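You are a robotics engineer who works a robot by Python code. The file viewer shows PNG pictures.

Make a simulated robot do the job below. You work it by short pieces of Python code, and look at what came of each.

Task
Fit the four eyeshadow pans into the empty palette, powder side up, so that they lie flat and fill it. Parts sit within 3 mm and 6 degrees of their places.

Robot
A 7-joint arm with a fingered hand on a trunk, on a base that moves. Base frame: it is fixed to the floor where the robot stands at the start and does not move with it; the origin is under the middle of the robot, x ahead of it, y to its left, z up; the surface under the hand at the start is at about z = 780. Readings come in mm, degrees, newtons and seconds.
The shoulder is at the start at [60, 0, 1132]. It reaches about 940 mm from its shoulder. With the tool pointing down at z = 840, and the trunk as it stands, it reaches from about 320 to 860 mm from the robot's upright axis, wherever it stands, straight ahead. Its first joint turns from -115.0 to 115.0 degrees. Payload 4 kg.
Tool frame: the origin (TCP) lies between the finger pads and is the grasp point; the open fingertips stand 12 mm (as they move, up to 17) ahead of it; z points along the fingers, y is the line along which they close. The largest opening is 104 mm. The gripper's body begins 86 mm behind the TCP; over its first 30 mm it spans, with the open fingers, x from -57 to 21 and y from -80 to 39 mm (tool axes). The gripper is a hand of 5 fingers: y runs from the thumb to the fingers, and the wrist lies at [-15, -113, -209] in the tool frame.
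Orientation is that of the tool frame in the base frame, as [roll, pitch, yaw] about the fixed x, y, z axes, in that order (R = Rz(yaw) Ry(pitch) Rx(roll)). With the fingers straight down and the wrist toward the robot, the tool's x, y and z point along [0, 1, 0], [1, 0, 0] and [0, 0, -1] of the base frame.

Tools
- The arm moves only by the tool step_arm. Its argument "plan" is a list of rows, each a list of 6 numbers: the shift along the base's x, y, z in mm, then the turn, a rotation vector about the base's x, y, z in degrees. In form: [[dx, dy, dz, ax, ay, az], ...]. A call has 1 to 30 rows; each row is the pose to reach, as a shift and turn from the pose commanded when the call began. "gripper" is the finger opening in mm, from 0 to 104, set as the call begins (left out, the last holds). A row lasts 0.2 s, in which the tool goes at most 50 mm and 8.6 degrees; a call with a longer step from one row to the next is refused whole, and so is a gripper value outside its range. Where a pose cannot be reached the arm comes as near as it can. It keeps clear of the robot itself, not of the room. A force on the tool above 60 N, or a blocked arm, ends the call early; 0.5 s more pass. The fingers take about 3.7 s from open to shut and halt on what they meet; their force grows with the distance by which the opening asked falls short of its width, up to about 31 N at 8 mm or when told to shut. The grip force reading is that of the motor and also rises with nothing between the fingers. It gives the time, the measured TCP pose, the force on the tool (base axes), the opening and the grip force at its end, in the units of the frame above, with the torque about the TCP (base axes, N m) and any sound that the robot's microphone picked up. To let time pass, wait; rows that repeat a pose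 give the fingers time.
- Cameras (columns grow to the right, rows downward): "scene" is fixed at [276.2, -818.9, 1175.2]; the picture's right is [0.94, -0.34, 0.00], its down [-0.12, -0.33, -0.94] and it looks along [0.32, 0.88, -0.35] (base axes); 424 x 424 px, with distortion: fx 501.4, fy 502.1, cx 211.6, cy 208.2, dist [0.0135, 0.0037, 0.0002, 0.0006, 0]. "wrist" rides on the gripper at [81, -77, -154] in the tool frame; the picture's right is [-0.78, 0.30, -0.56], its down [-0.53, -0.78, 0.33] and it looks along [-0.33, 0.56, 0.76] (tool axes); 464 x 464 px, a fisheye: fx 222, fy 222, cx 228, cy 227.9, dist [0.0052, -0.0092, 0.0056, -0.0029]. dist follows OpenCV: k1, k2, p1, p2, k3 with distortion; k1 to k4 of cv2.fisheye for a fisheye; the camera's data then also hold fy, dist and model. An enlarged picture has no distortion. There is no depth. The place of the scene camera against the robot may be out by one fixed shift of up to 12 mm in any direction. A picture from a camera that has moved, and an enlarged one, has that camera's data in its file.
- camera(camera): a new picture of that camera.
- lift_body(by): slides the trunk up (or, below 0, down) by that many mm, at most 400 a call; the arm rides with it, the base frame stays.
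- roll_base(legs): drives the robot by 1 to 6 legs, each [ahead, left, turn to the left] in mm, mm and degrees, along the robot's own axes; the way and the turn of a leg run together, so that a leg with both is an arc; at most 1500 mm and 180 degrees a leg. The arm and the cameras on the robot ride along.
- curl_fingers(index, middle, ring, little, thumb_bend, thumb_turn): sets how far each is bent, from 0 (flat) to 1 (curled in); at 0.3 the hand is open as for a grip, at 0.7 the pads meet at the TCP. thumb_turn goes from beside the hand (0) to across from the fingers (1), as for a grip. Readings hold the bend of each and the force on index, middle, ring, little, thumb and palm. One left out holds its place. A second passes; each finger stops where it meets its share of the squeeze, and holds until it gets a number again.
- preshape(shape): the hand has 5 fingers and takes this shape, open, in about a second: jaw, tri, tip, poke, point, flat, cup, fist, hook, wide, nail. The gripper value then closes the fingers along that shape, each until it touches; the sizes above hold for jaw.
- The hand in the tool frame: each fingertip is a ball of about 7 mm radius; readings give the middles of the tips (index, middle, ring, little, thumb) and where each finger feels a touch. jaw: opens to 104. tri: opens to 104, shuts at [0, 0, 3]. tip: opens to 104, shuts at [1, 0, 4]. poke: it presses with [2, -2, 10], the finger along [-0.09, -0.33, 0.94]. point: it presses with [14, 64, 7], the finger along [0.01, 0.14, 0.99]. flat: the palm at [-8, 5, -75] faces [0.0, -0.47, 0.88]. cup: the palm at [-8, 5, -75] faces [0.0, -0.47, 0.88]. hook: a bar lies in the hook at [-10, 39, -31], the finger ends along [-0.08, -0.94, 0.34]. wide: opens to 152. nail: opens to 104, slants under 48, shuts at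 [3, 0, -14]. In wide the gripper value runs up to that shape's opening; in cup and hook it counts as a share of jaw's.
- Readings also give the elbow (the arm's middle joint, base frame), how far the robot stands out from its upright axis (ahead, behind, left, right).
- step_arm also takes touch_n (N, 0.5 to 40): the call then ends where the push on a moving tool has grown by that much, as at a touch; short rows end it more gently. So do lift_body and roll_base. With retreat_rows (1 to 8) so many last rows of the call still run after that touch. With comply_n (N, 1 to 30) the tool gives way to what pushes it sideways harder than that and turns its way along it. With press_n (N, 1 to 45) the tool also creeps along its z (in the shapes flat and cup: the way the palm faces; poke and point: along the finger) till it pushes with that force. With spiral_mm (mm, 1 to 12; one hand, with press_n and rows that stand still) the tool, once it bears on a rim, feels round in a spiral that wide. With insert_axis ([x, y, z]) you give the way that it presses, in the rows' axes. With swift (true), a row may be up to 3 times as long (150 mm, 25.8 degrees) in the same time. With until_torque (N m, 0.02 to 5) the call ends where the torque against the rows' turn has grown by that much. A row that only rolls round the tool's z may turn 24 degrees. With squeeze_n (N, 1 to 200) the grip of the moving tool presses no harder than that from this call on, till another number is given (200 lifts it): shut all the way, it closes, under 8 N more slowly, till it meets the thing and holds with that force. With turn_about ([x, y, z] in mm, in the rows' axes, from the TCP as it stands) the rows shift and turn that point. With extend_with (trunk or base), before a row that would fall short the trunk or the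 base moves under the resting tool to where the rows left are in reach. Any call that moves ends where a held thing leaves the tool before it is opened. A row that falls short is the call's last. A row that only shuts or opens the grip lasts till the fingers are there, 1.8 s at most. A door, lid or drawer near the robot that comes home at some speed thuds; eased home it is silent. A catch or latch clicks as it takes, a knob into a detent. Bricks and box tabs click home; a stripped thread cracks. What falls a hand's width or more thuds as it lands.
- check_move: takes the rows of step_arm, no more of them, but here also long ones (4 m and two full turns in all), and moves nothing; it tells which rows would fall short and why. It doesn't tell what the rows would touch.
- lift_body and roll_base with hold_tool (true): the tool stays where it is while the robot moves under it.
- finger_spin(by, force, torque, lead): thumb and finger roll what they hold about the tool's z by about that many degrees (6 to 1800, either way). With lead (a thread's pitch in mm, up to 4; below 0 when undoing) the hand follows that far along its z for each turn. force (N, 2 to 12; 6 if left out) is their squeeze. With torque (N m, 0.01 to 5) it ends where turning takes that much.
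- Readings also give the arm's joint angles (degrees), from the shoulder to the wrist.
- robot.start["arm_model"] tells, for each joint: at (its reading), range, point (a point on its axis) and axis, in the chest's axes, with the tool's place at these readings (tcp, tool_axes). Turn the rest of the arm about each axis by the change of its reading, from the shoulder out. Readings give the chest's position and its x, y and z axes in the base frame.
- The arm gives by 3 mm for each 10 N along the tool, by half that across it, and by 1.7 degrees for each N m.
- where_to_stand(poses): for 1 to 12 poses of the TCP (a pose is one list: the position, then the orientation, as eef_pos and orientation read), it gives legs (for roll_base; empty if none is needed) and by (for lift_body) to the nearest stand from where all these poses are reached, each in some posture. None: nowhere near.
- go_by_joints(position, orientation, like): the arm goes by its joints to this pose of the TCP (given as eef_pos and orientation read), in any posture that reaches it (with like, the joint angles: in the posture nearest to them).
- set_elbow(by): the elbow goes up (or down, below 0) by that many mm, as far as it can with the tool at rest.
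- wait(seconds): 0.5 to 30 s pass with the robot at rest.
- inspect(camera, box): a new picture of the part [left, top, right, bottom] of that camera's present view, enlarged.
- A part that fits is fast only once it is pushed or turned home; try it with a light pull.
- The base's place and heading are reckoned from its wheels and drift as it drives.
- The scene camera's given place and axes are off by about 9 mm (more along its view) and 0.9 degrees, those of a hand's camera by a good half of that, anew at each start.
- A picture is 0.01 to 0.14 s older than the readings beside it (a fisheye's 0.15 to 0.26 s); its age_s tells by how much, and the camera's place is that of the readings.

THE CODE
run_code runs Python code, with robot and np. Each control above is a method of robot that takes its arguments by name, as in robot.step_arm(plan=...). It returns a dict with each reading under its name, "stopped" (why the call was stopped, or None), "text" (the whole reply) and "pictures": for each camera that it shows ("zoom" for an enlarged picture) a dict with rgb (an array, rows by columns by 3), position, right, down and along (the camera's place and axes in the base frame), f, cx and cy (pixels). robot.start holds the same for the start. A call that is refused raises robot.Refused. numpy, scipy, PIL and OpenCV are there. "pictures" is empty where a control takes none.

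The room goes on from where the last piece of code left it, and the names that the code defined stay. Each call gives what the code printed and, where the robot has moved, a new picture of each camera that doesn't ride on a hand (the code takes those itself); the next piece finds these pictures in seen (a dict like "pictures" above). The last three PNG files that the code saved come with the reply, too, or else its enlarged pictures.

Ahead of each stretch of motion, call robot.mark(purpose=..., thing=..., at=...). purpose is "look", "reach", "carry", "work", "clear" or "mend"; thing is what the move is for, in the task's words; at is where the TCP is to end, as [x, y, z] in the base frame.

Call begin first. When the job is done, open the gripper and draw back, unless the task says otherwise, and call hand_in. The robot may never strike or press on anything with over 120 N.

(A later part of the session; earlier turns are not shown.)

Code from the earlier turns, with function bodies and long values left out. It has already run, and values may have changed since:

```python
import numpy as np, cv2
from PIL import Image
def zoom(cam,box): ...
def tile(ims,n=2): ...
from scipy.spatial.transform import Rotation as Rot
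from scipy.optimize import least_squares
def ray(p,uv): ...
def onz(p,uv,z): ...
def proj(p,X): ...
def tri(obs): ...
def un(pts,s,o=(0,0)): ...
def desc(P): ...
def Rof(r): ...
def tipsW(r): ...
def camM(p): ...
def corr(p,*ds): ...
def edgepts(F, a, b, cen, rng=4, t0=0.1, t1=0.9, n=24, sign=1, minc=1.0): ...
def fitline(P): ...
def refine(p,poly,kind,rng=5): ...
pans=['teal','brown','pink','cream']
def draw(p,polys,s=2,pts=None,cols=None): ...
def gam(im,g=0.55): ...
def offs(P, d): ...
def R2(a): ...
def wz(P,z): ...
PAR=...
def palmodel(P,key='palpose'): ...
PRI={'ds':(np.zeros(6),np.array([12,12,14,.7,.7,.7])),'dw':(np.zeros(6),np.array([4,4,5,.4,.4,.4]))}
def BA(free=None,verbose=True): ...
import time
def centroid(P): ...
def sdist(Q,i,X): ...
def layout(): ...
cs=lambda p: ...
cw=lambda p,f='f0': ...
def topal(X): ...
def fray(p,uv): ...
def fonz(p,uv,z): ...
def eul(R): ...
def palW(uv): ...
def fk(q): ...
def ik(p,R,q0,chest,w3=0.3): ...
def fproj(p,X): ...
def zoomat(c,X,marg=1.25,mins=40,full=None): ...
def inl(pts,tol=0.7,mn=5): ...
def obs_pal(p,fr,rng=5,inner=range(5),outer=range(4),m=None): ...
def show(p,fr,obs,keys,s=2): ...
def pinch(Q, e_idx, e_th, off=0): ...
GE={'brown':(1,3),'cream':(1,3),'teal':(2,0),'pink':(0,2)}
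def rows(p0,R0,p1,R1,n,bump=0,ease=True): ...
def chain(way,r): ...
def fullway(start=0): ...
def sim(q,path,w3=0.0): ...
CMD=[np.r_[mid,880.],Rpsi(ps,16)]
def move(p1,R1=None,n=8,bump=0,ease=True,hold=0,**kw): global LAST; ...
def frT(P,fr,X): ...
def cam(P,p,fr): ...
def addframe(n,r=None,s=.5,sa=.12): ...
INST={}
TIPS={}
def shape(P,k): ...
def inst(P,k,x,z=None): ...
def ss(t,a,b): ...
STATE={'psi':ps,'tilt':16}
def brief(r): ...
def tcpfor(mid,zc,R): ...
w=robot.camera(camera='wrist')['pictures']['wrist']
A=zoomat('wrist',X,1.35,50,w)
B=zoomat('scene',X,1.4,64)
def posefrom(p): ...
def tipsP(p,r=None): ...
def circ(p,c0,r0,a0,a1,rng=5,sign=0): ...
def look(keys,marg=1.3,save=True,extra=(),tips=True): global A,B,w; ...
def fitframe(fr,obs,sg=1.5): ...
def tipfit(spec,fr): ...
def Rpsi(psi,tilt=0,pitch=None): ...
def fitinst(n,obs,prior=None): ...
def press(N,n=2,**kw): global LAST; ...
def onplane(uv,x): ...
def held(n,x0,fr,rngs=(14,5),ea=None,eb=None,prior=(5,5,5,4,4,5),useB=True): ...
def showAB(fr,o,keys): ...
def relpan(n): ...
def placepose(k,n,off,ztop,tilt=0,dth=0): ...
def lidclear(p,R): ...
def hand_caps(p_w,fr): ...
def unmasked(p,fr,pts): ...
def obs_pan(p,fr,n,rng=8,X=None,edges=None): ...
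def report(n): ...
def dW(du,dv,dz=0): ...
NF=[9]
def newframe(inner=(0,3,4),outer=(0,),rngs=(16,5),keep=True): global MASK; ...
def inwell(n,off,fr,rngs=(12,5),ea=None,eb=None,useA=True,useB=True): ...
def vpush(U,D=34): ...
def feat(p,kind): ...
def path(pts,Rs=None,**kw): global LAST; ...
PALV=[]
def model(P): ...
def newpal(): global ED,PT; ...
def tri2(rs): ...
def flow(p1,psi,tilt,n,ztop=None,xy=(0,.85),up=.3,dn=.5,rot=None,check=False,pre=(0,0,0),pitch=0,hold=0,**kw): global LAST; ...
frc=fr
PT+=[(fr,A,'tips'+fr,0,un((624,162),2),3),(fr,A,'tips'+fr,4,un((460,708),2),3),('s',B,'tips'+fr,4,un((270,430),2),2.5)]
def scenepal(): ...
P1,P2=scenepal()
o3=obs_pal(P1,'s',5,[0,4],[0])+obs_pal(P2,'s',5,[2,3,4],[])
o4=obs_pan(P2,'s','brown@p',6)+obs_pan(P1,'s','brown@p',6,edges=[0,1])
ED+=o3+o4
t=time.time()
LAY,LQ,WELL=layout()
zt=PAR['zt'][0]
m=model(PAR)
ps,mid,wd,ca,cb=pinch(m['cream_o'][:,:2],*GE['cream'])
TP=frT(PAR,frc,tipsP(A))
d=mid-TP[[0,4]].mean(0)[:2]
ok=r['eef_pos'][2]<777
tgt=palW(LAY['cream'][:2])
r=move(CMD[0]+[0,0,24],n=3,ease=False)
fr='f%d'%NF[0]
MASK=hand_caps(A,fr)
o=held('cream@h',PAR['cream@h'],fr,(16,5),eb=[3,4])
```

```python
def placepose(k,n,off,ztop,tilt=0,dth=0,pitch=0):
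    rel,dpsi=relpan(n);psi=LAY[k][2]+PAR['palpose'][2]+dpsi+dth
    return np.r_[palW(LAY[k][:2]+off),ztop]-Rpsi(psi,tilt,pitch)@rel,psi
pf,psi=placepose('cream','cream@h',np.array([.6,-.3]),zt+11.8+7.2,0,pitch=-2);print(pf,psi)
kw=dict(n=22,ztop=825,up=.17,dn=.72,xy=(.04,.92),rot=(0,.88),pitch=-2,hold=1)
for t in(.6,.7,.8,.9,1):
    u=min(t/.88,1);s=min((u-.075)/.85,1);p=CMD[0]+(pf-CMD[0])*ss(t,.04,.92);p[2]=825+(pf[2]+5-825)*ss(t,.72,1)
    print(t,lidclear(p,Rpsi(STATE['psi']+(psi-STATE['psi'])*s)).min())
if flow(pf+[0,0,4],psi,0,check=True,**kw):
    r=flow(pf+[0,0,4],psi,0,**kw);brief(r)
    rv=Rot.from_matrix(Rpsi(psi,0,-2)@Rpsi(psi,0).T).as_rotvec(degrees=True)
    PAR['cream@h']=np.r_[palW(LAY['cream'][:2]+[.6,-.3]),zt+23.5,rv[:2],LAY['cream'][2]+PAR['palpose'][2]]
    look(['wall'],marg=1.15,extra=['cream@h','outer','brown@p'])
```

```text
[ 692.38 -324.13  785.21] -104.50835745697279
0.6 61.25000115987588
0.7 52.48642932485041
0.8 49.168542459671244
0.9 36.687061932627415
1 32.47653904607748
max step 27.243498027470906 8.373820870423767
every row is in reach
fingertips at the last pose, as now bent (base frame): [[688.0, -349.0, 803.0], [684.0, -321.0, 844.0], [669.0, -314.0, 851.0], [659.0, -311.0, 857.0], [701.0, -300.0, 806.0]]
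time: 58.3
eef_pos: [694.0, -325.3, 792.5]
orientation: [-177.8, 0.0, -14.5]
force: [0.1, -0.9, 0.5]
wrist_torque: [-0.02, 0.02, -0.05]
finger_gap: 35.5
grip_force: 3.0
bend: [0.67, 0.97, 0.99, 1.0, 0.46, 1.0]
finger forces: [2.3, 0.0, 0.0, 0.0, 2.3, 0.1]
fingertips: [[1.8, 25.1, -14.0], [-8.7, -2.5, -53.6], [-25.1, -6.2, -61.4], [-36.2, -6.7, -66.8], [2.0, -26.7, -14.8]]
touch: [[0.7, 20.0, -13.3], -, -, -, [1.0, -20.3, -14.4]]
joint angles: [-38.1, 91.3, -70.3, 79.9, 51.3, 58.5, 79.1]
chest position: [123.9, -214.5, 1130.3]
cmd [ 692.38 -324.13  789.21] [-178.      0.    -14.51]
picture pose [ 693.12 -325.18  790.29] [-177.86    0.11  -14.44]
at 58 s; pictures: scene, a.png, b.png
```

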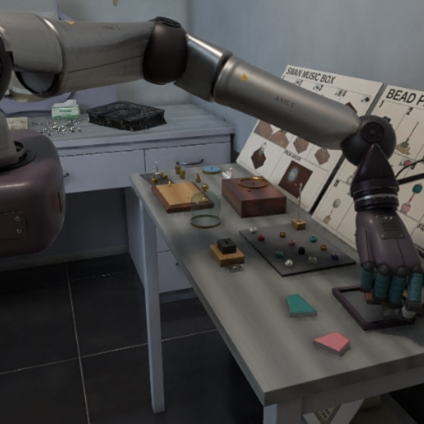

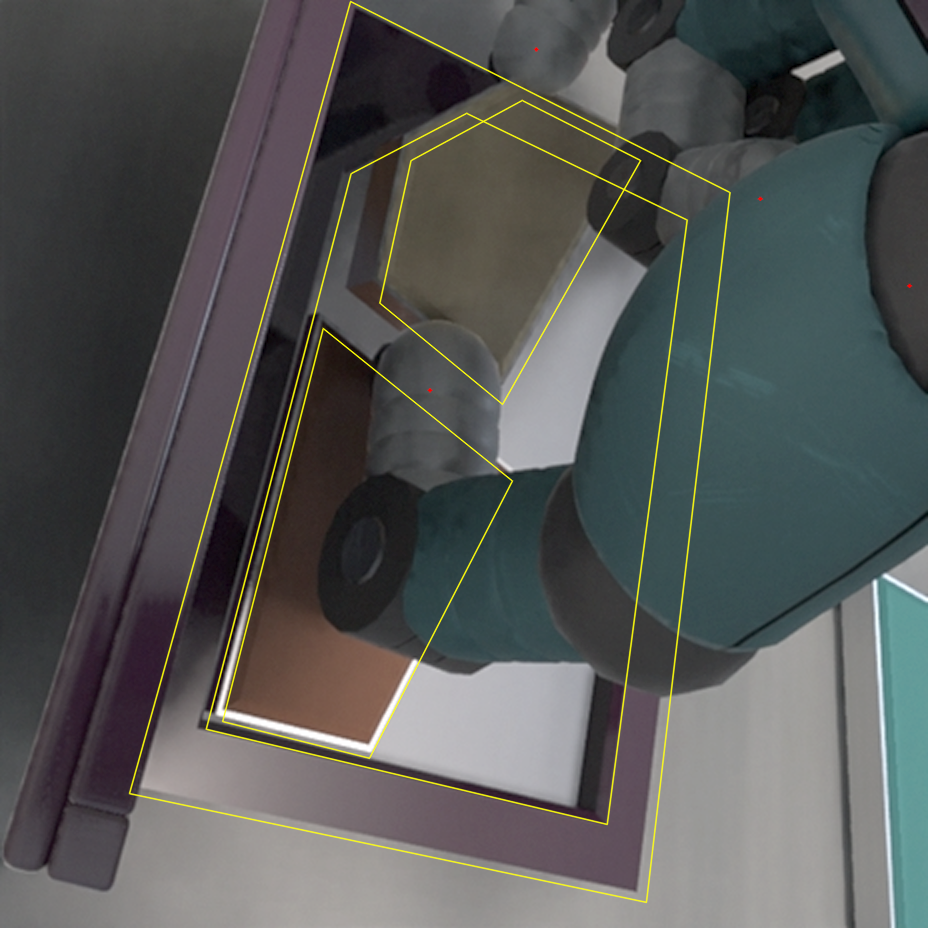

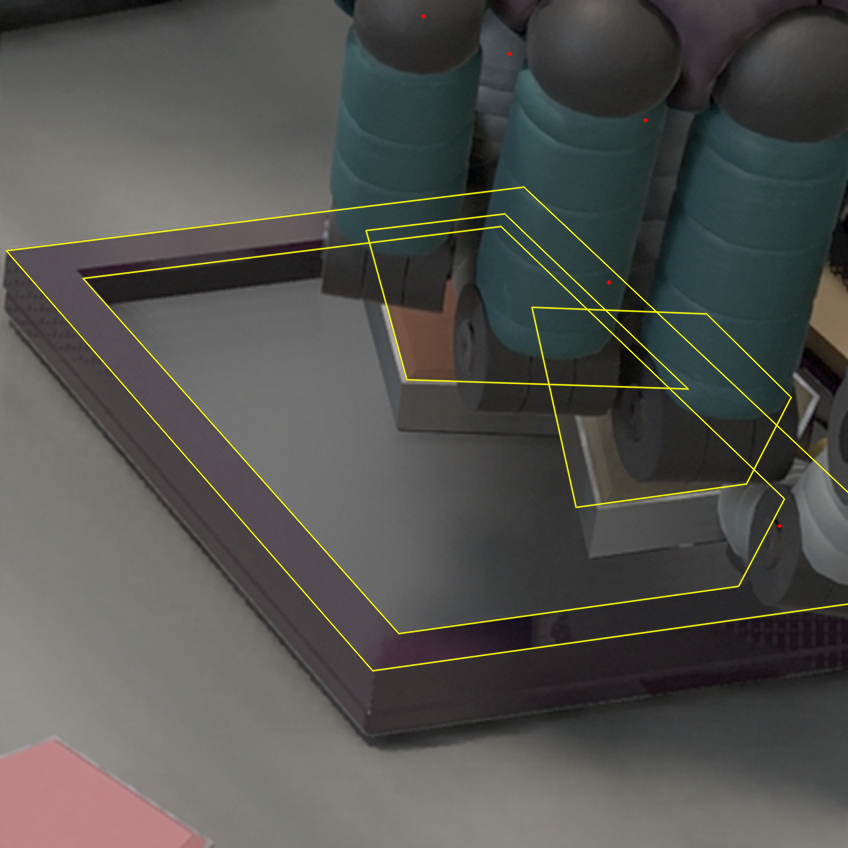

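```python
def measure(n,refs,inner,outer,eb=None,ea=None,rngs=(10,4),keep=False,prior=(5,5,5,2,2,5)):
    global A,B,MASK,A0
    look(['wall'],marg=1.15,save=False);A0=A
    fr='f%d'%NF[0];NF[0]+=1;addframe(fr,s=.8,sa=.15)
    for rng in(12,4):
        MASK=hand_caps(A,fr)
        o=obs_pal(A,fr,rng,inner,outer)
        o=[(f,p,k,i,unmasked(p,fr,pts),s) for f,p,k,i,pts,s in o];o=[q for q in o if len(q[4])>=3]
        for k,e in refs: o+=obs_pan(A,fr,k,rng,edges=e)
        fitframe(fr,o)
    MASK=hand_caps(A,fr);m=model(PAR)
    TP=frT(PAR,fr,tipsP(A));print('tips',topal(TP[0]),topal(TP[4]),'tcp-cmd',frT(PAR,fr,posefrom(A)[0])-CMD[0])
    Image.fromarray(gam(show(A,fr,o,['wall','outer']+[k+'_o' for k,e in refs]),.7)).save('c.png')
    X=np.vstack([m[n+'_o'],wz(palW(LQ[n.split('@')[0]]),zt+8)])
    A=zoomat('wrist',X,1.2,50,w);B=zoomat('scene',X,1.1,56)
    o2=held(n,PAR[n],fr,rngs,ea=ea,eb=eb,prior=prior);showAB(fr,o2,[n+'_o',n+'_b','wall'])
    if keep: ED.extend(o)
    return fr,report(n)
PAR['cream@h'][:3]+=[1.2,-1.5,.5]
fr,(off,dth)=measure('cream@h',[('brown@p',[0,1,2,3]),('teal',[1,2])],[0,4],[],eb=[2,3],rngs=(14,5))
```

```text
picture pose [ 693.12 -325.18  790.29] [-177.86    0.11  -14.44]
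f14 [ 1.07  1.1   2.35 -0.    0.4   0.09] rms 0.8136002764381751
f14 [ 1.15  1.09  2.41 -0.02  0.38  0.17] rms 0.7506229811504748
tips [44.86 -6.3  24.98] [51.94 44.96 27.61] tcp-cmd [1.87 0.03 3.49]
cream@h [ 692.23 -325.62  805.5     2.94    1.6  -137.41] rms 0.53 [('f14', 0, 28), ('f14', 1, 24), ('f14', 2, 8), ('f14', 3, 20), ('f14', 4, 9), ('s', 2, 13), ('s', 3, 12)]
cream@h [ 692.22 -325.63  805.51    2.96    1.69 -137.44] rms 0.56 [('f14', 0, 28), ('f14', 1, 23), ('f14', 2, 9), ('f14', 3, 18), ('f14', 4, 8), ('s', 2, 11), ('s', 3, 12)]
cream@h bottom centroid offset (u,v) [ 1.71 -2.15] dtheta 0.91 bottom z [17.71 16.75 16.52 17.34 18.76]
corner offsets [ 1.45 -1.89  1.75 -1.86  1.99 -2.1   2.01 -2.5   1.37 -2.25]
at 58 s; pictures: c.png, a.png, b.png
```

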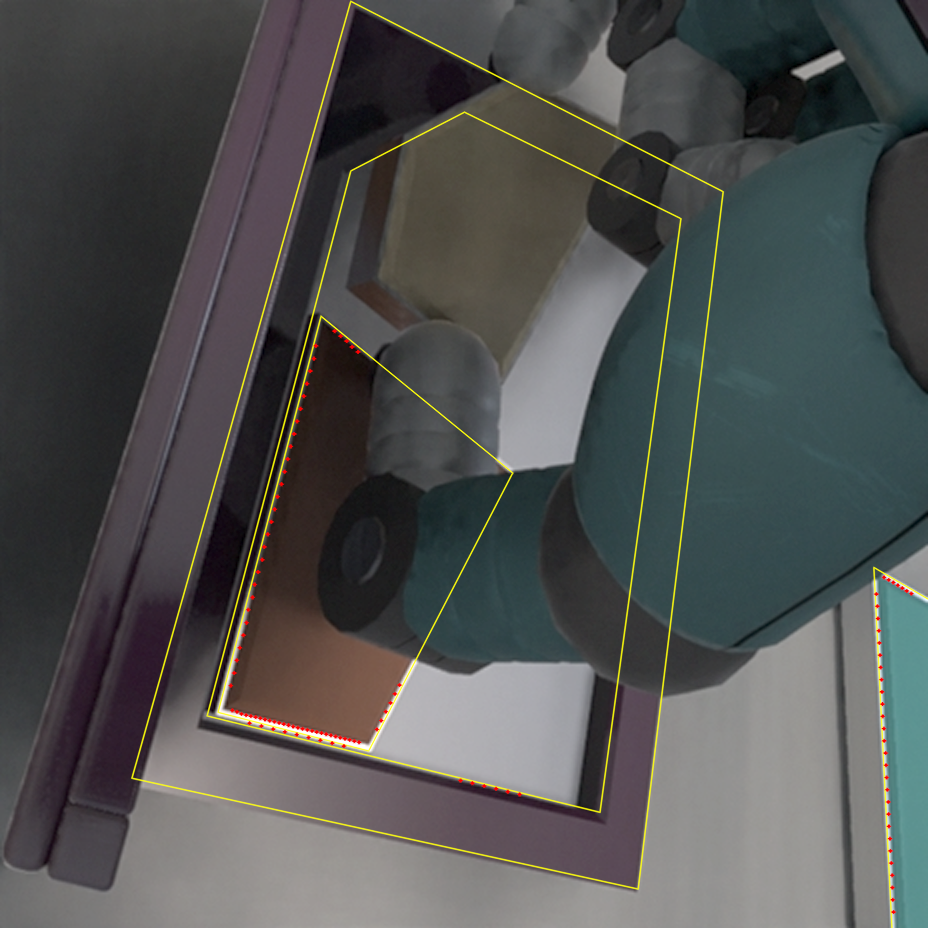

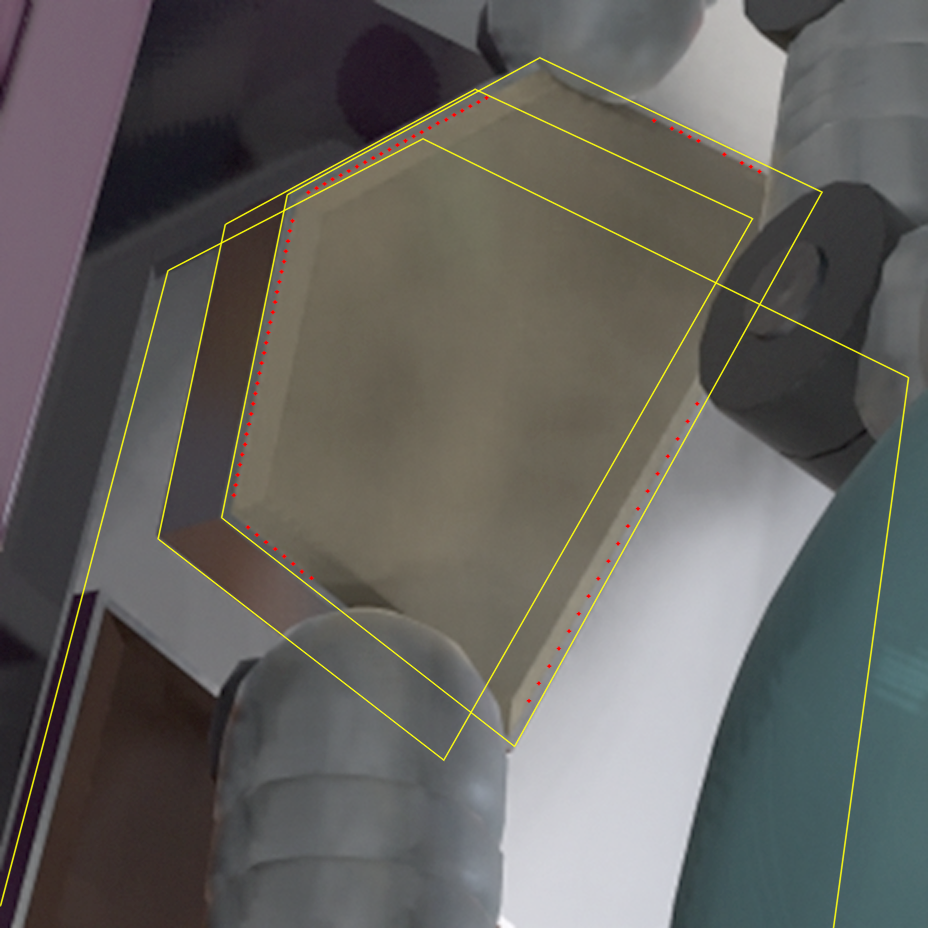

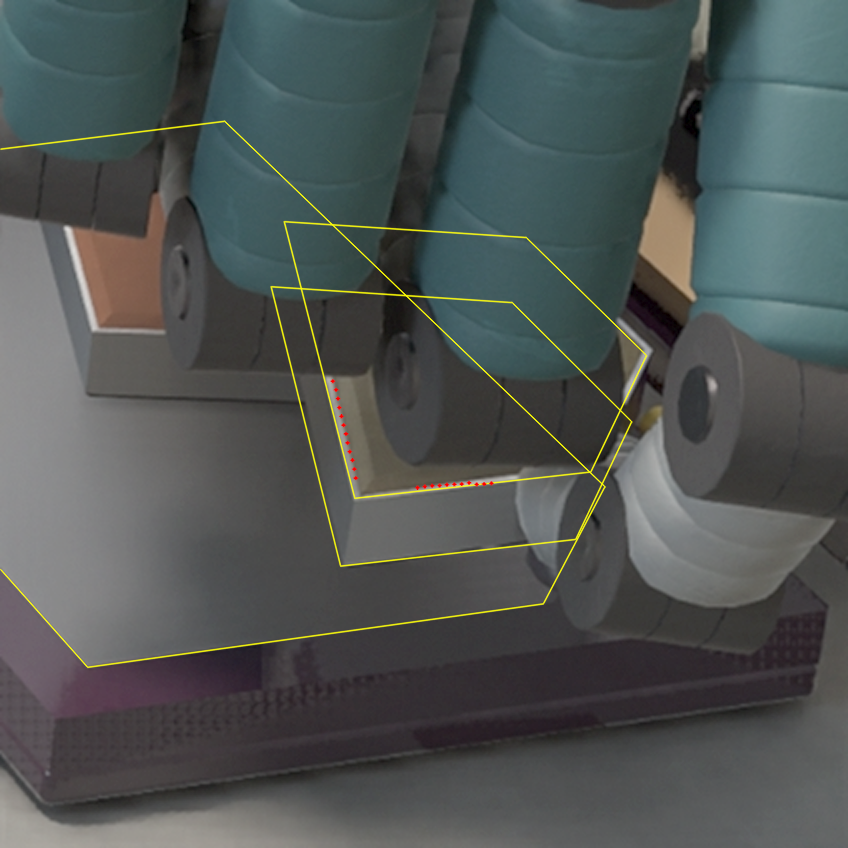

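```python
def joint(fr,n,eds,pts=(),prior=(5,5,5,2,2,5)):
    k=n.split('@')[0];m0=model(PAR);x0=np.r_[PAR[fr],PAR[n]]
    def res(x):
        P=dict(PAR);P[fr]=x[:6];M=dict(m0);M.update(zip((n,n+'_o',n+'_b'),inst(PAR,k,x[6:])));cc={}
        def C(p,f):
            if id(p) not in cc: cc[id(p)]=cam(P,p,f)
            return cc[id(p)]
        r=[x[:6]/[1.5,1.5,1.5,.2,.2,.2],(x[6:]-x0[6:])/prior]
        for f,p,kk,i,q,s in eds:
            X=M[kk];a,b=proj(C(p,f),X[[i,(i+1)%len(X)]]);d=(b-a)/np.linalg.norm(b-a);r.append((q-a)@np.array([-d[1],d[0]])/s/np.sqrt(max(len(q)/8,1)))
        for f,p,kk,i,uv,s in pts: r.append((proj(C(p,f),M[kk][i])-uv)/s)
        return r
    o=least_squares(lambda x:np.concatenate(res(x)),x0,loss='soft_l1');PAR[fr]=o.x[:6];PAR[n]=o.x[6:]
    r=res(o.x)[2:];print(fr,o.x,'sd',np.sqrt(np.diag(np.linalg.inv(o.jac.T@o.jac)))[6:])
    print([(e[0],e[2],e[3],round(float(q.mean()*np.sqrt(max(len(q)/8,1))),1)) for e,q in zip(eds,r)],[q.round(1).tolist() for q in r[len(eds):]])
    return report(n)
eds=obs_pan(A0,fr,'brown@p',4)+obs_pan(A,fr,'brown@p',5,edges=[2,3])+obs_pan(A0,fr,'teal',4,edges=[1])+obs_pan(A,fr,'cream@h',4)+obs_pan(B,'s','cream@h',4,edges=[3])
pts=[('s',B,'cream@h_o',3,un((355,498),2),.7),('s',B,'cream@h_b',3,un((343,566),2),1),('s',B,'cream@h_o',1,un((652,351),2),.7),(fr,A,'floor',2,un((154,268),2),1),(fr,A0,'outer',0,un((636,891),2),1),(fr,A0,'outer',2,un((354,8),2),1)]
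off,dth=joint(fr,'cream@h',eds,pts)
Image.fromarray(gam(show(A,fr,[q for q in eds if q[1] is A],['floor','cham','brown@p_o']),.5)).save('a.png')
```

```text
f14 [   0.93    1.06    1.67    0.23    0.42    0.38  692.55 -325.41  805.58    2.83    1.   -137.51] sd [0.08 0.07 0.08 0.31 0.24 0.16]
[('f14', 'brown@p', 0, -0.8), ('f14', 'brown@p', 1, 0.2), ('f14', 'brown@p', 2, 0.2), ('f14', 'brown@p', 3, 0.4), ('f14', 'brown@p', 2, -0.7), ('f14', 'brown@p', 3, -0.2), ('f14', 'teal', 1, -0.2), ('f14', 'cream@h', 0, 0.0), ('f14', 'cream@h', 1, 0.1), ('f14', 'cream@h', 2, -0.0), ('f14', 'cream@h', 3, -0.1), ('f14', 'cream@h', 4, -0.1), ('s', 'cream@h', 3, 0.1)] [[0.1, -0.5], [-0.5, -0.4], [-2.8, -0.3], [-9.8, 5.4], [0.3, -0.1], [-0.6, -4.7]]
cream@h bottom centroid offset (u,v) [ 2.09 -1.91] dtheta 0.84 bottom z [17.96 17.03 16.63 17.16 18.75]
corner offsets [ 1.85 -1.66  2.13 -1.64  2.36 -1.86  2.37 -2.21  1.77 -2.  ]
at 58 s; pictures: a.png
```

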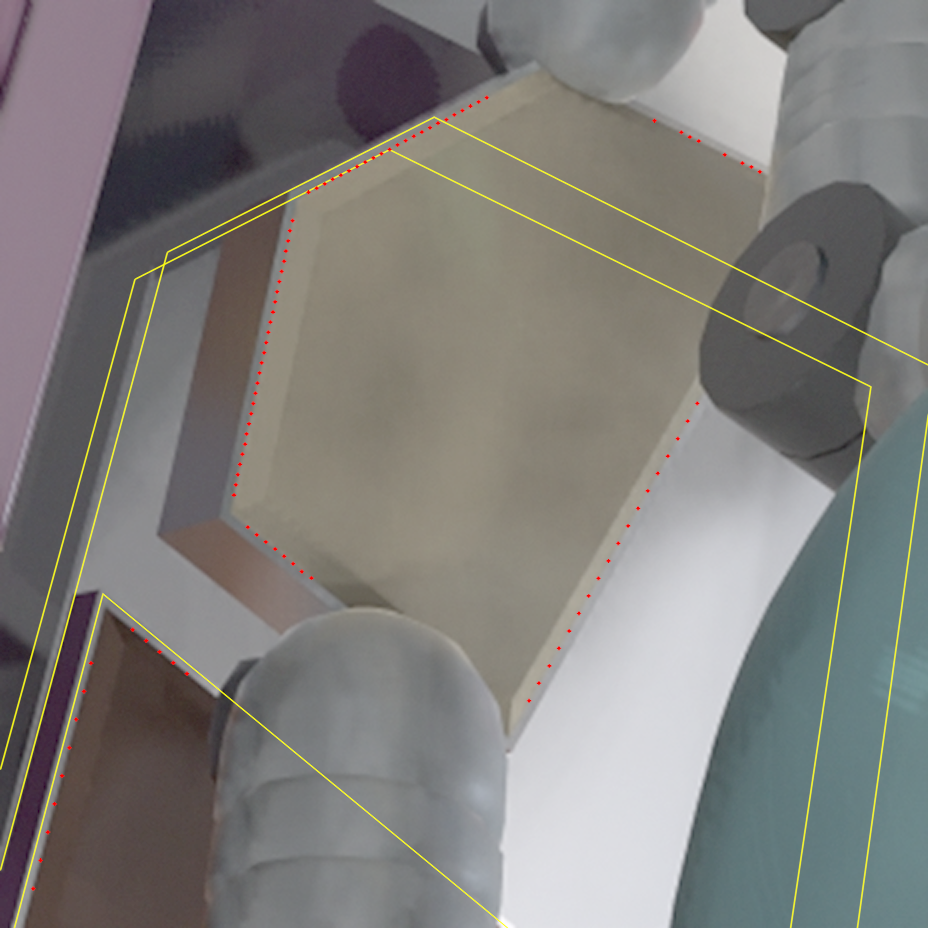

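```python
m=model(PAR)
ZZ=[zoomat('wrist',wz(palW([q]),zt+10),1,56,w) for q in([60,6],[58,32],[56,82],[5,80])]
def st2(im): lo,hi=np.percentile(im,[1,99.5]);return (255*np.clip((im-lo)/(hi-lo),0,1)**.6).astype(np.uint8)
ims=[]
for Z in ZZ:
    Z2=dict(Z);Z2['rgb']=st2(Z['rgb']);ims.append(show(Z2,fr,[],['wall','outer','brown@p_o']))
Image.fromarray(tile(ims)).save('a.png')
print([Z['position'] for Z in ZZ],[Z['f'] for Z in ZZ])
```

```text
[array([ 789.6, -276.5,  946.9]), array([ 789.6, -276.5,  946.9]), array([ 789.6, -276.5,  946.9]), array([ 789.6, -276.5,  946.9])] [1730.9, 1701.1, 1330.4, 1268.2]
at 58 s; pictures: a.png
```

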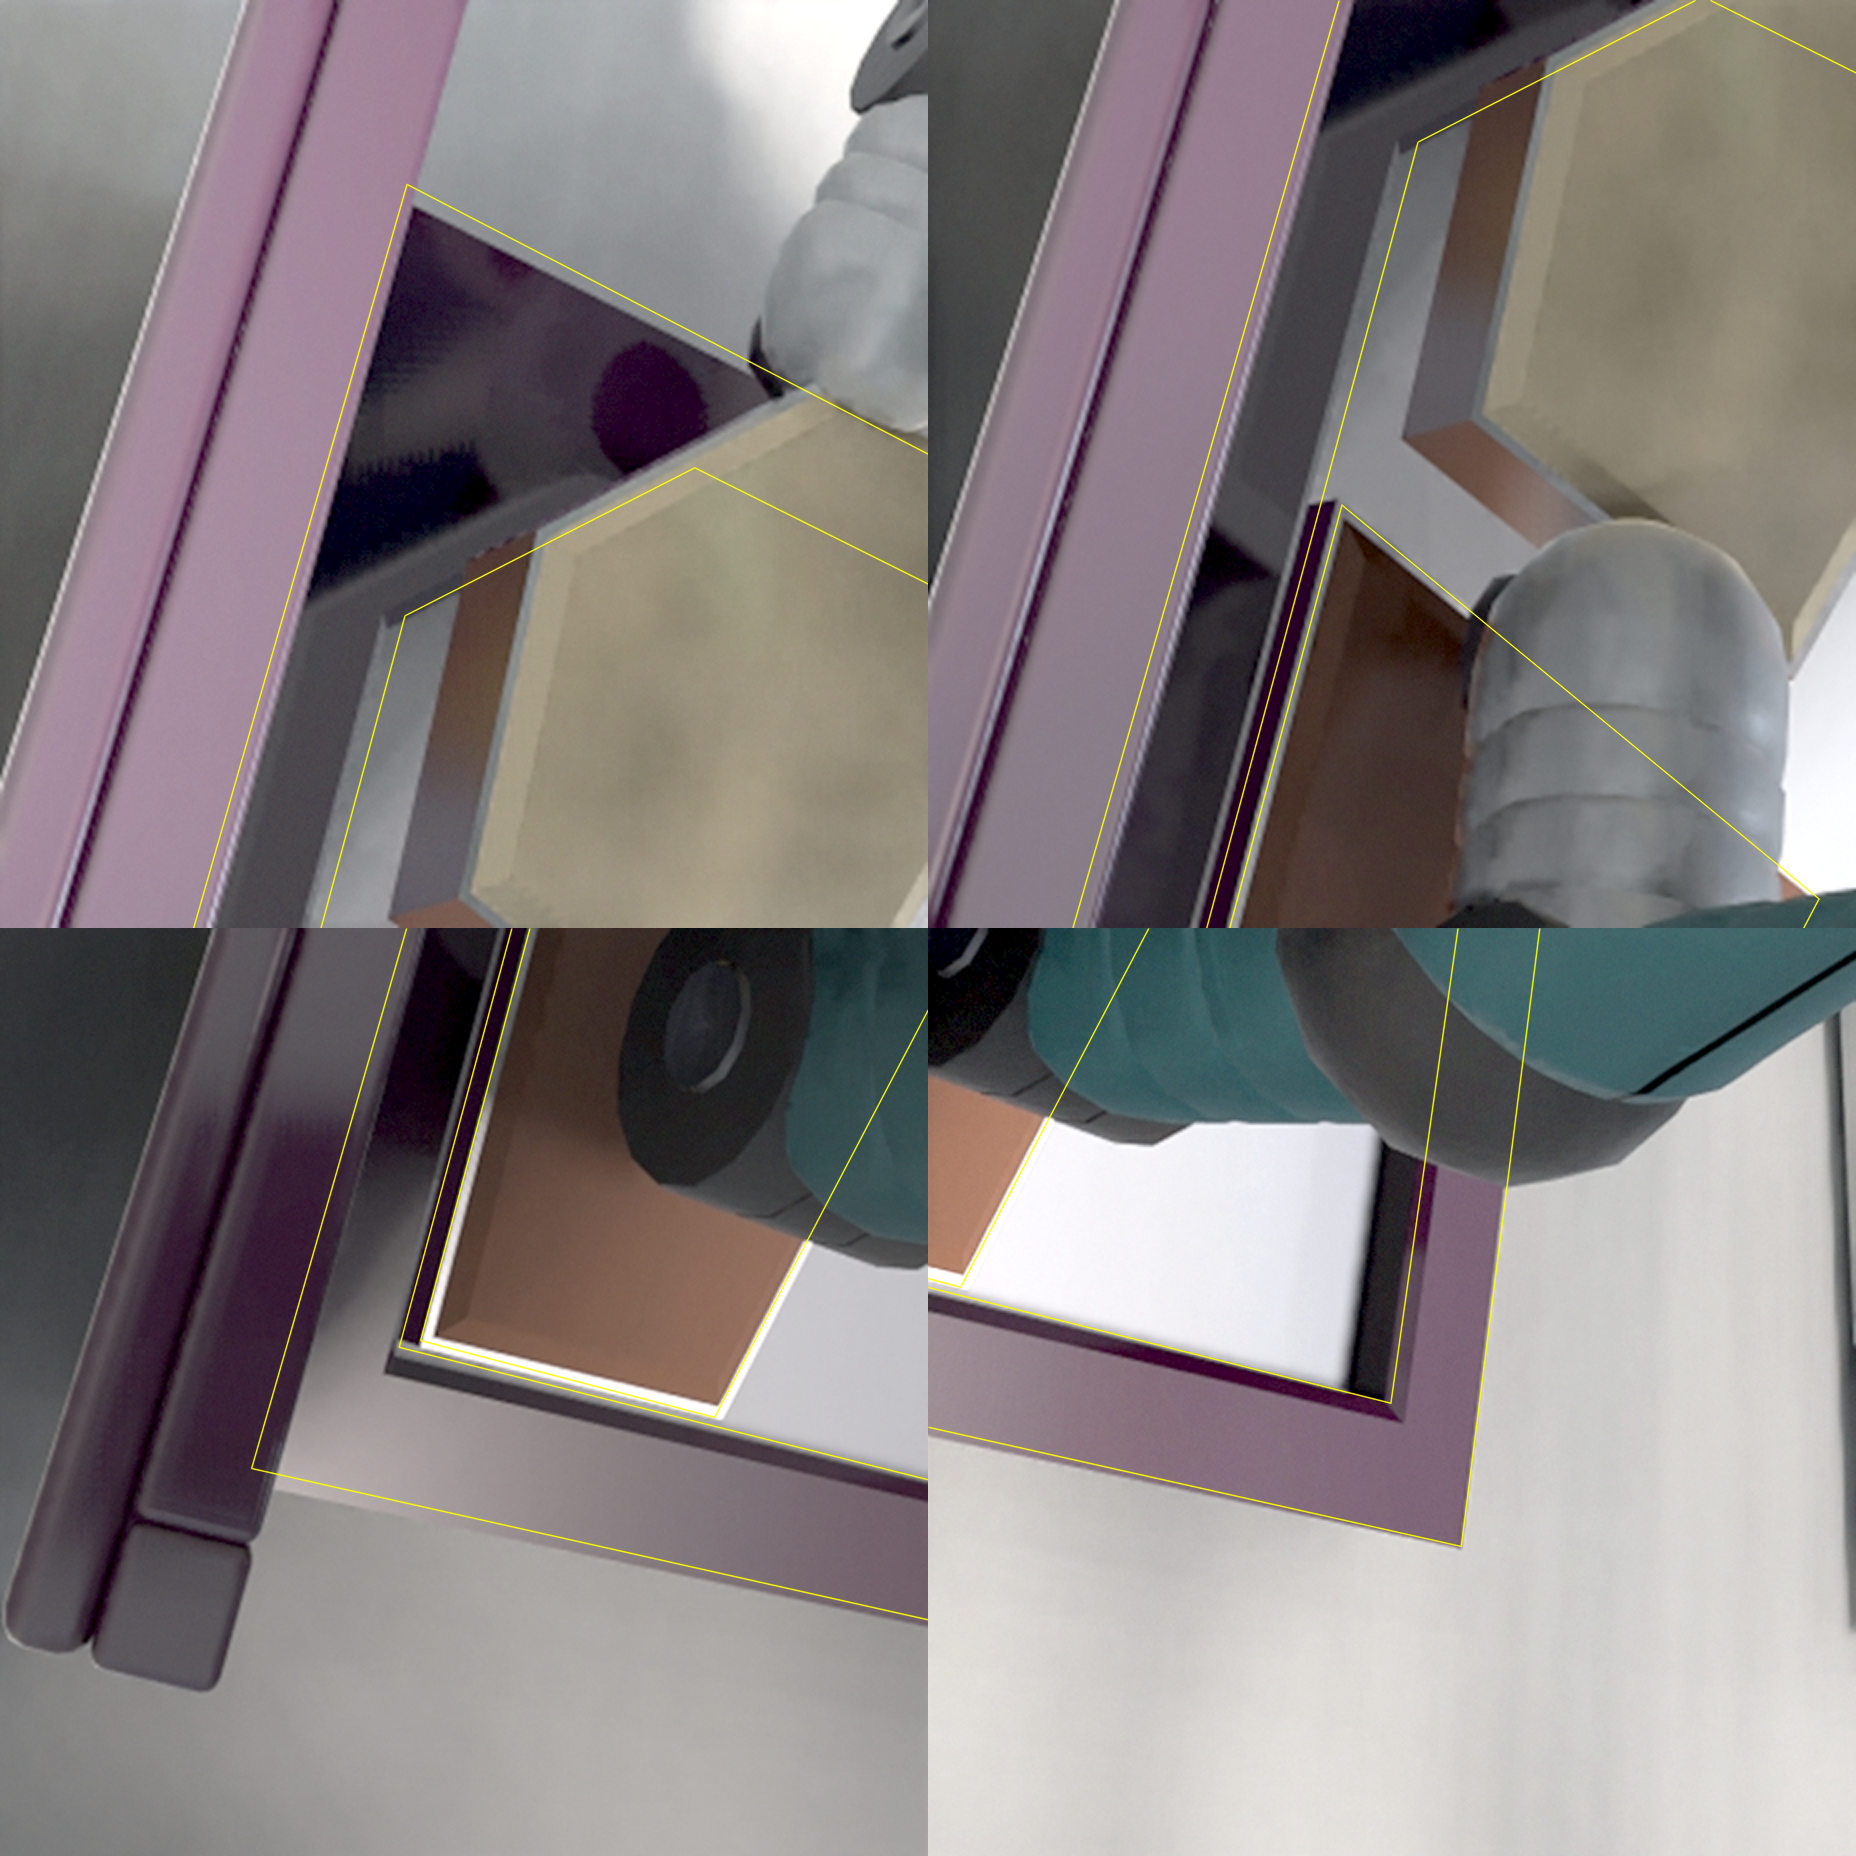

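```python
PAR['dzw']=np.array([0.3]);PRI['dzw']=(np.zeros(1),np.array([1.]))
def model(P):
    m=palmodel(P);zt=P['zt'][0];hp=P['hp'][0]
    for k in pans:
        Q=P[k].reshape(-1,2);O=offs(Q,P['rim'][0])
        m[k]=wz(Q,zt+hp);m[k+'_o']=wz(O,zt+hp);m[k+'_b']=wz(O,zt)
    for n,(k,lev) in INST.items():
        m[n],m[n+'_o'],m[n+'_b']=inst(P,k,P[n],zt+hp+(P['paldim'][6]+P['dzw'][0] if lev=='well' else 0))
    for f_,X in TIPS.items(): m['tips'+f_]=frT(P,f_,X)
    for v in PALV:
        for k,X in palmodel(P,'palpose'+v).items(): m[k+v]=X
    return m
fitinst0=fitinst
def fitinst(n,obs,prior=None):
    PAR['paldim'][6]+=PAR['dzw'][0]
    try: fitinst0(n,obs,prior)
    finally: PAR['paldim'][6]-=PAR['dzw'][0]
def seg(p,f,k,i,a,b,o=(0,0),rng=3,s=.7,kind='L'):
    a,b=un(a,2,o),un(b,2,o);F=feat(p,kind);d=b-a;ce=(a+b)/2+np.array([-d[1],d[0]])
    c=[edgepts(F,a,b,ce,rng,0,1,10,sg,1.) for sg in(1,-1)];q=max(c,key=len);print(k,i,len(q),end='; ')
    return (f,p,k,i,q,s)
e2=[seg(ZZ[0],fr,'outer',2,(425,213),(735,368)),seg(ZZ[3],fr,'outer',0,(950,1441),(1440,1544),(928,928)),seg(ZZ[3],fr,'outer',3,(1466,1525),(1502,1200),(928,928)),
 seg(ZZ[3],fr,'wall',0,(990,1303),(1320,1383),(928,928)),seg(ZZ[2],fr,'outer',0,(600,1556),(900,1620),(0,928)),seg(ZZ[1],fr,'wall',1,(1306,520),(1205,900),(928,0),2),seg(ZZ[0],fr,'floor',2,(393,626),(450,599))]
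p2=[(fr,ZZ[2],'cham',1,un((385,1372),2,(0,928)),1),(fr,ZZ[3],'cham',0,un((1405,1422),2,(928,928)),1)]
eb_=obs_pan(ZZ[1],fr,'brown@p',4,edges=[2,3])+obs_pan(ZZ[2],fr,'brown@p',4,edges=[0,1,2])
eh=[q for q in eds if q[2]=='cream@h']
ED+=e2+eb_+[q for q in eds if q[2]=='teal']+eh;PT+=p2+pts[:3];PRI[fr]=(np.zeros(6),np.array([1.2,1.2,1.2,.2,.2,.2]))
BA(verbose=False)
for k in('ds','dw','zt','hp','dzw','rim','paldim','palpose',fr,'cream@h'): print(k,PAR[k])
LAY,LQ,WELL=layout();zt=PAR['zt'][0];report('brown@p')
off,dth=joint(fr,'cream@h',e2+eb_+eh,p2+pts[:3])
```

```text
outer 2 10; outer 0 10; outer 3 10; wall 0 10; outer 0 10; wall 1 10; floor 2 10; ds [-14.41  -1.04  -1.47  -0.28  -0.73   0.03]
dw [-1.98 -3.5  -6.95 -0.05 -0.47 -0.5 ]
zt [780.97]
hp [7.06]
dzw [0.45]
rim [0.54]
paldim [60.65 84.37 16.23  0.98  1.08  7.75  4.77 10.1 ]
palpose [ 645.88 -338.05   -6.63]
f14 [ 0.36  0.26  2.57  0.44 -0.16 -0.01]
cream@h [ 691.76 -326.26  806.38    3.      0.54 -137.93]
gaps [1.02 0.04] res [-0.04 -0.05  0.07 -0.04  0.07  0.1  -0.05 -0.02 -0.11 -0.01  0.1   0.02 -0.    0.05 -0.01  0.05 -0.13 -0.   -0.01 -0.11  0.05 -0.    0.09  0.06 -0.08 -0.04
 -0.01  0.06]
brown@p bottom centroid offset (u,v) [ 0.89 -0.03] dtheta 0.15 bottom z [5.22 5.22 5.22 5.22]
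corner offsets [ 0.93 -0.08  0.83 -0.05  0.83  0.01  0.96  0.01]
f14 [   0.37    0.27    2.57    0.42   -0.16   -0.    691.77 -326.25  806.37    3.03    0.55 -137.9 ] sd [0.05 0.05 0.08 0.26 0.22 0.13]
[('f14', 'outer', 2, -0.3), ('f14', 'outer', 0, 0.2), ('f14', 'outer', 3, 0.2), ('f14', 'wall', 0, 0.7), ('f14', 'outer', 0, -0.6), ('f14', 'wall', 1, -0.8), ('f14', 'floor', 2, 1.2), ('f14', 'brown@p', 2, -0.7), ('f14', 'brown@p', 3, -2.2), ('f14', 'brown@p', 0, -1.0), ('f14', 'brown@p', 1, -0.2), ('f14', 'brown@p', 2, -0.1), ('f14', 'cream@h', 0, 0.1), ('f14', 'cream@h', 1, 0.1), ('f14', 'cream@h', 2, 0.1), ('f14', 'cream@h', 3, -0.1), ('f14', 'cream@h', 4, -0.0), ('s', 'cream@h', 3, 0.1)] [[-2.7, 0.0], [-0.9, 0.4], [-0.3, 0.2], [-0.5, -0.7], [-0.7, -0.5]]
cream@h bottom centroid offset (u,v) [ 1.83 -2.76] dtheta 0.54 bottom z [18.92 17.9  17.33 17.69 19.59]
corner offsets [ 1.68 -2.61  1.86 -2.58  2.01 -2.72  2.01 -2.94  1.63 -2.83]
at 58 s; pictures: none, as the robot has not moved
```

```python
INST['cream@h1']=INST['cream@h'];PAR['cream@h1']=PAR['cream@h'].copy()
def nudge(n,du,dv,dz,dth=0,rows_=3,**kw):
    R=Rot.from_euler('z',dth,degrees=True).as_matrix()@CMD[1];d=dW(du,dv,dz)
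    r=move(CMD[0]+d,R,n=rows_,**kw);STATE['psi']+=dth;brief(r)
    if n: PAR[n][:3]+=d;PAR[n][5]+=dth
    return r
r=nudge('cream@h1',-.95,2.1,-2,-.6,touch_n=2.5)
PAR['cream@h1'][2]-=1
def remeasure_cream(n):
    global A,B,MASK,w,ZZ
    w=robot.camera(camera='wrist')['pictures']['wrist'];print('picture pose',posefrom(w)[0])
    ZZ=[zoomat('wrist',wz(palW([q]),zt+10),1,s,w) for q,s in(([54,12],90),([56,82],56),([5,80],56))]
    fr='f%d'%NF[0];NF[0]+=1;addframe(fr,s=1.2,sa=.2);PAR[fr][:3]=CMD[0]+[1,-.7,2.5]-posefrom(w)[0];m=model(PAR)
    X=np.vstack([m[n+'_o'],wz(palW(LQ['cream']),zt+8)]);A=zoomat('wrist',X,1.2,50,w);B=zoomat('scene',X,1.1,56)
    return fr
def eo(p,f,k,i,t0,t1,rng,sign,kind='L',minc=1.):
    X=model(PAR)[k];uv=proj(cam(PAR,p,f),X);q=inl(edgepts(feat(p,kind),uv[i],uv[(i+1)%len(X)],uv.mean(0),rng,t0,t1,14,sign,minc),mn=4)
    return [] if q is None else [(f,p,k,i,q,.8)]
def cream_refs(fr):
    global MASK
    for rng in(14,5,3):
        MASK=hand_caps(A,fr)
        o=eo(ZZ[0],fr,'outer',2,.04,.3,rng,-1)+eo(ZZ[2],fr,'outer',0,.03,.4,rng,-1)+eo(ZZ[2],fr,'outer',3,.78,.97,rng,-1)+eo(ZZ[1],fr,'outer',0,.25,.45,rng,-1)
        o+=obs_pan(A,fr,'brown@p',rng,edges=[2,3])+obs_pan(ZZ[1],fr,'brown@p',rng,edges=[0,1,2])
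        fitframe(fr,o,1.)
    MASK=hand_caps(A,fr);return o
fr=remeasure_cream('cream@h1');o=cream_refs(fr)
o2=held('cream@h1',PAR['cream@h1'],fr,(12,4),eb=[2,3],prior=(5,5,5,1,1,5));report('cream@h1');showAB(fr,o+o2,['cream@h1_o','cream@h1_b','wall','brown@p_o'])
```

```text
time: 59.4
eef_pos: [693.3, -322.3, 788.5]
orientation: [-178.0, 0.1, -14.9]
force: [-0.4, 0.2, -0.7]
wrist_torque: [0.02, -0.03, -0.05]
finger_gap: 35.5
grip_force: 3.2
bend: [0.67, 0.97, 0.99, 1.0, 0.46, 1.0]
finger forces: [2.2, 0.1, 0.0, 0.0, 2.4, 0.0]
fingertips: [[1.8, 25.1, -14.0], [-8.7, -2.5, -53.6], [-25.1, -6.2, -61.4], [-36.2, -6.7, -66.8], [2.0, -26.7, -14.8]]
touch: [[0.6, 20.3, -15.2], -, -, -, [1.2, -19.6, -14.4]]
joint angles: [-38.2, 91.6, -70.2, 79.5, 51.2, 58.9, 80.0]
chest position: [123.9, -214.4, 1130.3]
cmd [ 691.68 -321.93  787.21] [-178.      0.    -15.11]
picture pose [ 692.11 -323.18  788.45]
f15 [ 0.46 -0.09  0.17  0.08  0.01 -0.01] rms 0.27535543283554903
f15 [ 0.46 -0.09  0.16  0.07  0.01 -0.01] rms 0.28455569799718683
f15 [ 0.46 -0.09  0.16  0.07  0.01 -0.01] rms 0.28467928597150416
cream@h1 [ 691.62 -324.08  803.31    2.16   -0.03 -138.86] rms 0.47 [('f15', 0, 28), ('f15', 1, 22), ('f15', 2, 13), ('f15', 3, 18), ('f15', 4, 8), ('s', 2, 11), ('s', 3, 12)]
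cream@h1 [ 691.63 -324.07  803.32    2.12   -0.06 -138.86] rms 0.47 [('f15', 0, 28), ('f15', 1, 22), ('f15', 2, 13), ('f15', 3, 19), ('f15', 4, 9), ('s', 2, 11), ('s', 3, 12)]
cream@h1 bottom centroid offset (u,v) [ 1.53 -0.71] dtheta -0.43 bottom z [15.83 15.1  14.58 14.66 16.15]
corner offsets [ 1.65 -0.85  1.5  -0.83  1.38 -0.71  1.38 -0.53  1.7  -0.69]
at 59 s; pictures: scene, a.png, b.png
```

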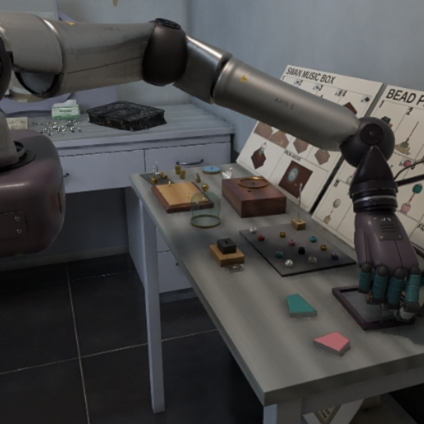

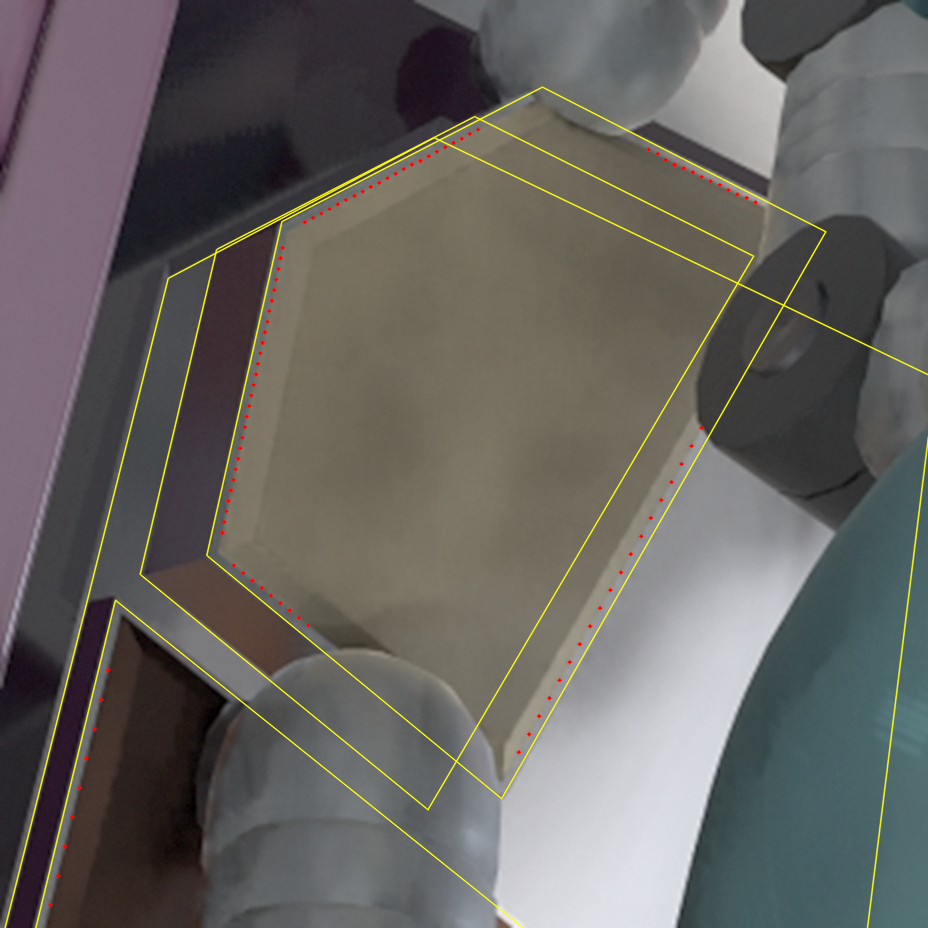

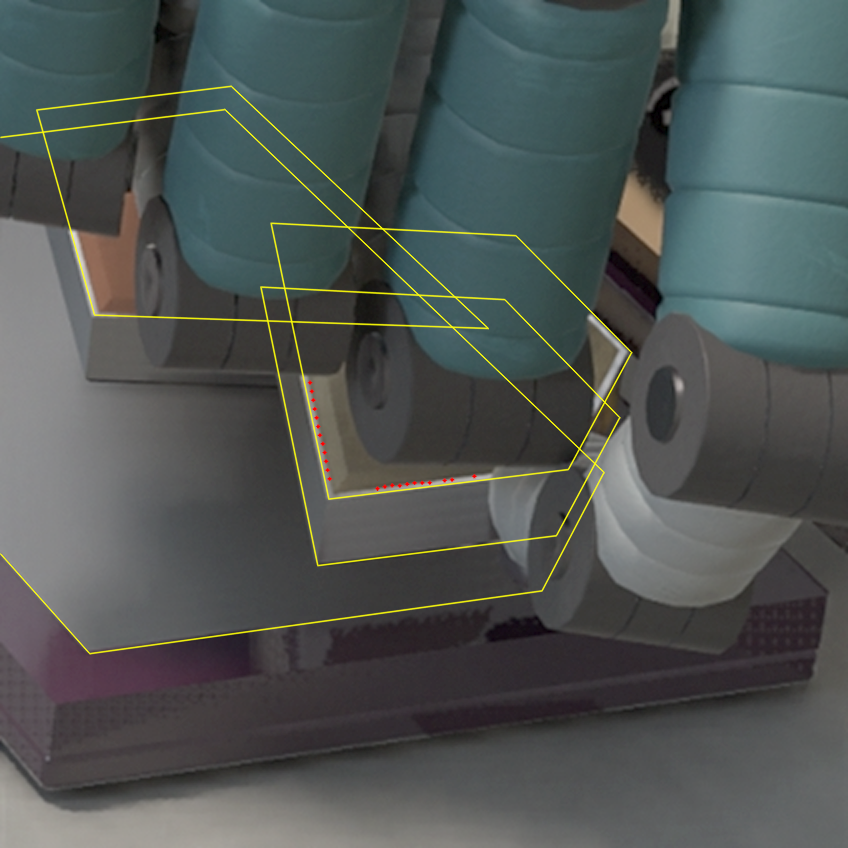

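```python
r=nudge('cream@h1',-.9,0,-2.4,.2,touch_n=2)
fr=remeasure_cream('cream@h1');o=cream_refs(fr)
o2=held('cream@h1',PAR['cream@h1'],fr,(12,4),eb=[2,3],prior=(5,5,5,1,1,5));off,dth=report('cream@h1');showAB(fr,o+o2,['cream@h1_o','cream@h1_b','wall','brown@p_o'])
```

```text
time: 60.3
eef_pos: [688.9, -322.3, 786.9]
orientation: [-178.0, 0.1, -15.0]
force: [0.1, -0.3, 0.2]
wrist_torque: [0.0, 0.01, 0.01]
finger_gap: 35.7
grip_force: 2.8
bend: [0.67, 0.97, 0.99, 1.0, 0.47, 1.0]
finger forces: [2.9, 0.0, 0.1, 0.1, 2.9, 0.0]
fingertips: [[1.8, 25.1, -14.0], [-8.7, -2.5, -53.6], [-25.1, -6.2, -61.4], [-36.2, -6.7, -66.8], [1.6, -25.8, -14.0]]
touch: [[1.3, 19.8, -13.9], -, -, -, [-1.0, -19.4, -12.7]]
joint angles: [-38.4, 91.7, -70.0, 79.8, 51.3, 58.5, 80.0]
chest position: [123.8, -214.4, 1130.3]
cmd [ 690.79 -321.83  784.81] [-178.      0.    -14.91]
picture pose [ 691.87 -321.46  786.21]
f16 [-0.64 -1.77  0.51  0.19  0.02 -0.03] rms 0.40608886145025075
f16 [-0.65 -1.77  0.5   0.18  0.03 -0.03] rms 0.4180866286705931
f16 [-0.65 -1.77  0.5   0.18  0.03 -0.03] rms 0.41656658030875193
cream@h1 [ 689.53 -324.29  801.22    2.27    0.5  -138.22] rms 0.84 [('f16', 0, 19), ('f16', 1, 24), ('f16', 2, 10), ('f16', 3, 15), ('f16', 4, 9), ('s', 2, 16), ('s', 3, 12)]
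cream@h1 [ 689.59 -324.27  801.28    2.61    0.41 -137.98] rms 0.89 [('f16', 0, 28), ('f16', 1, 22), ('f16', 2, 8), ('f16', 3, 18), ('f16', 4, 7), ('s', 2, 16), ('s', 3, 12)]
cream@h1 bottom centroid offset (u,v) [-0.54 -1.09] dtheta 0.46 bottom z [13.77 12.89 12.38 12.67 14.32]
corner offsets [-0.67 -0.96 -0.51 -0.94 -0.39 -1.05 -0.39 -1.25 -0.72 -1.14]
at 60 s; pictures: scene, a.png, b.png
```

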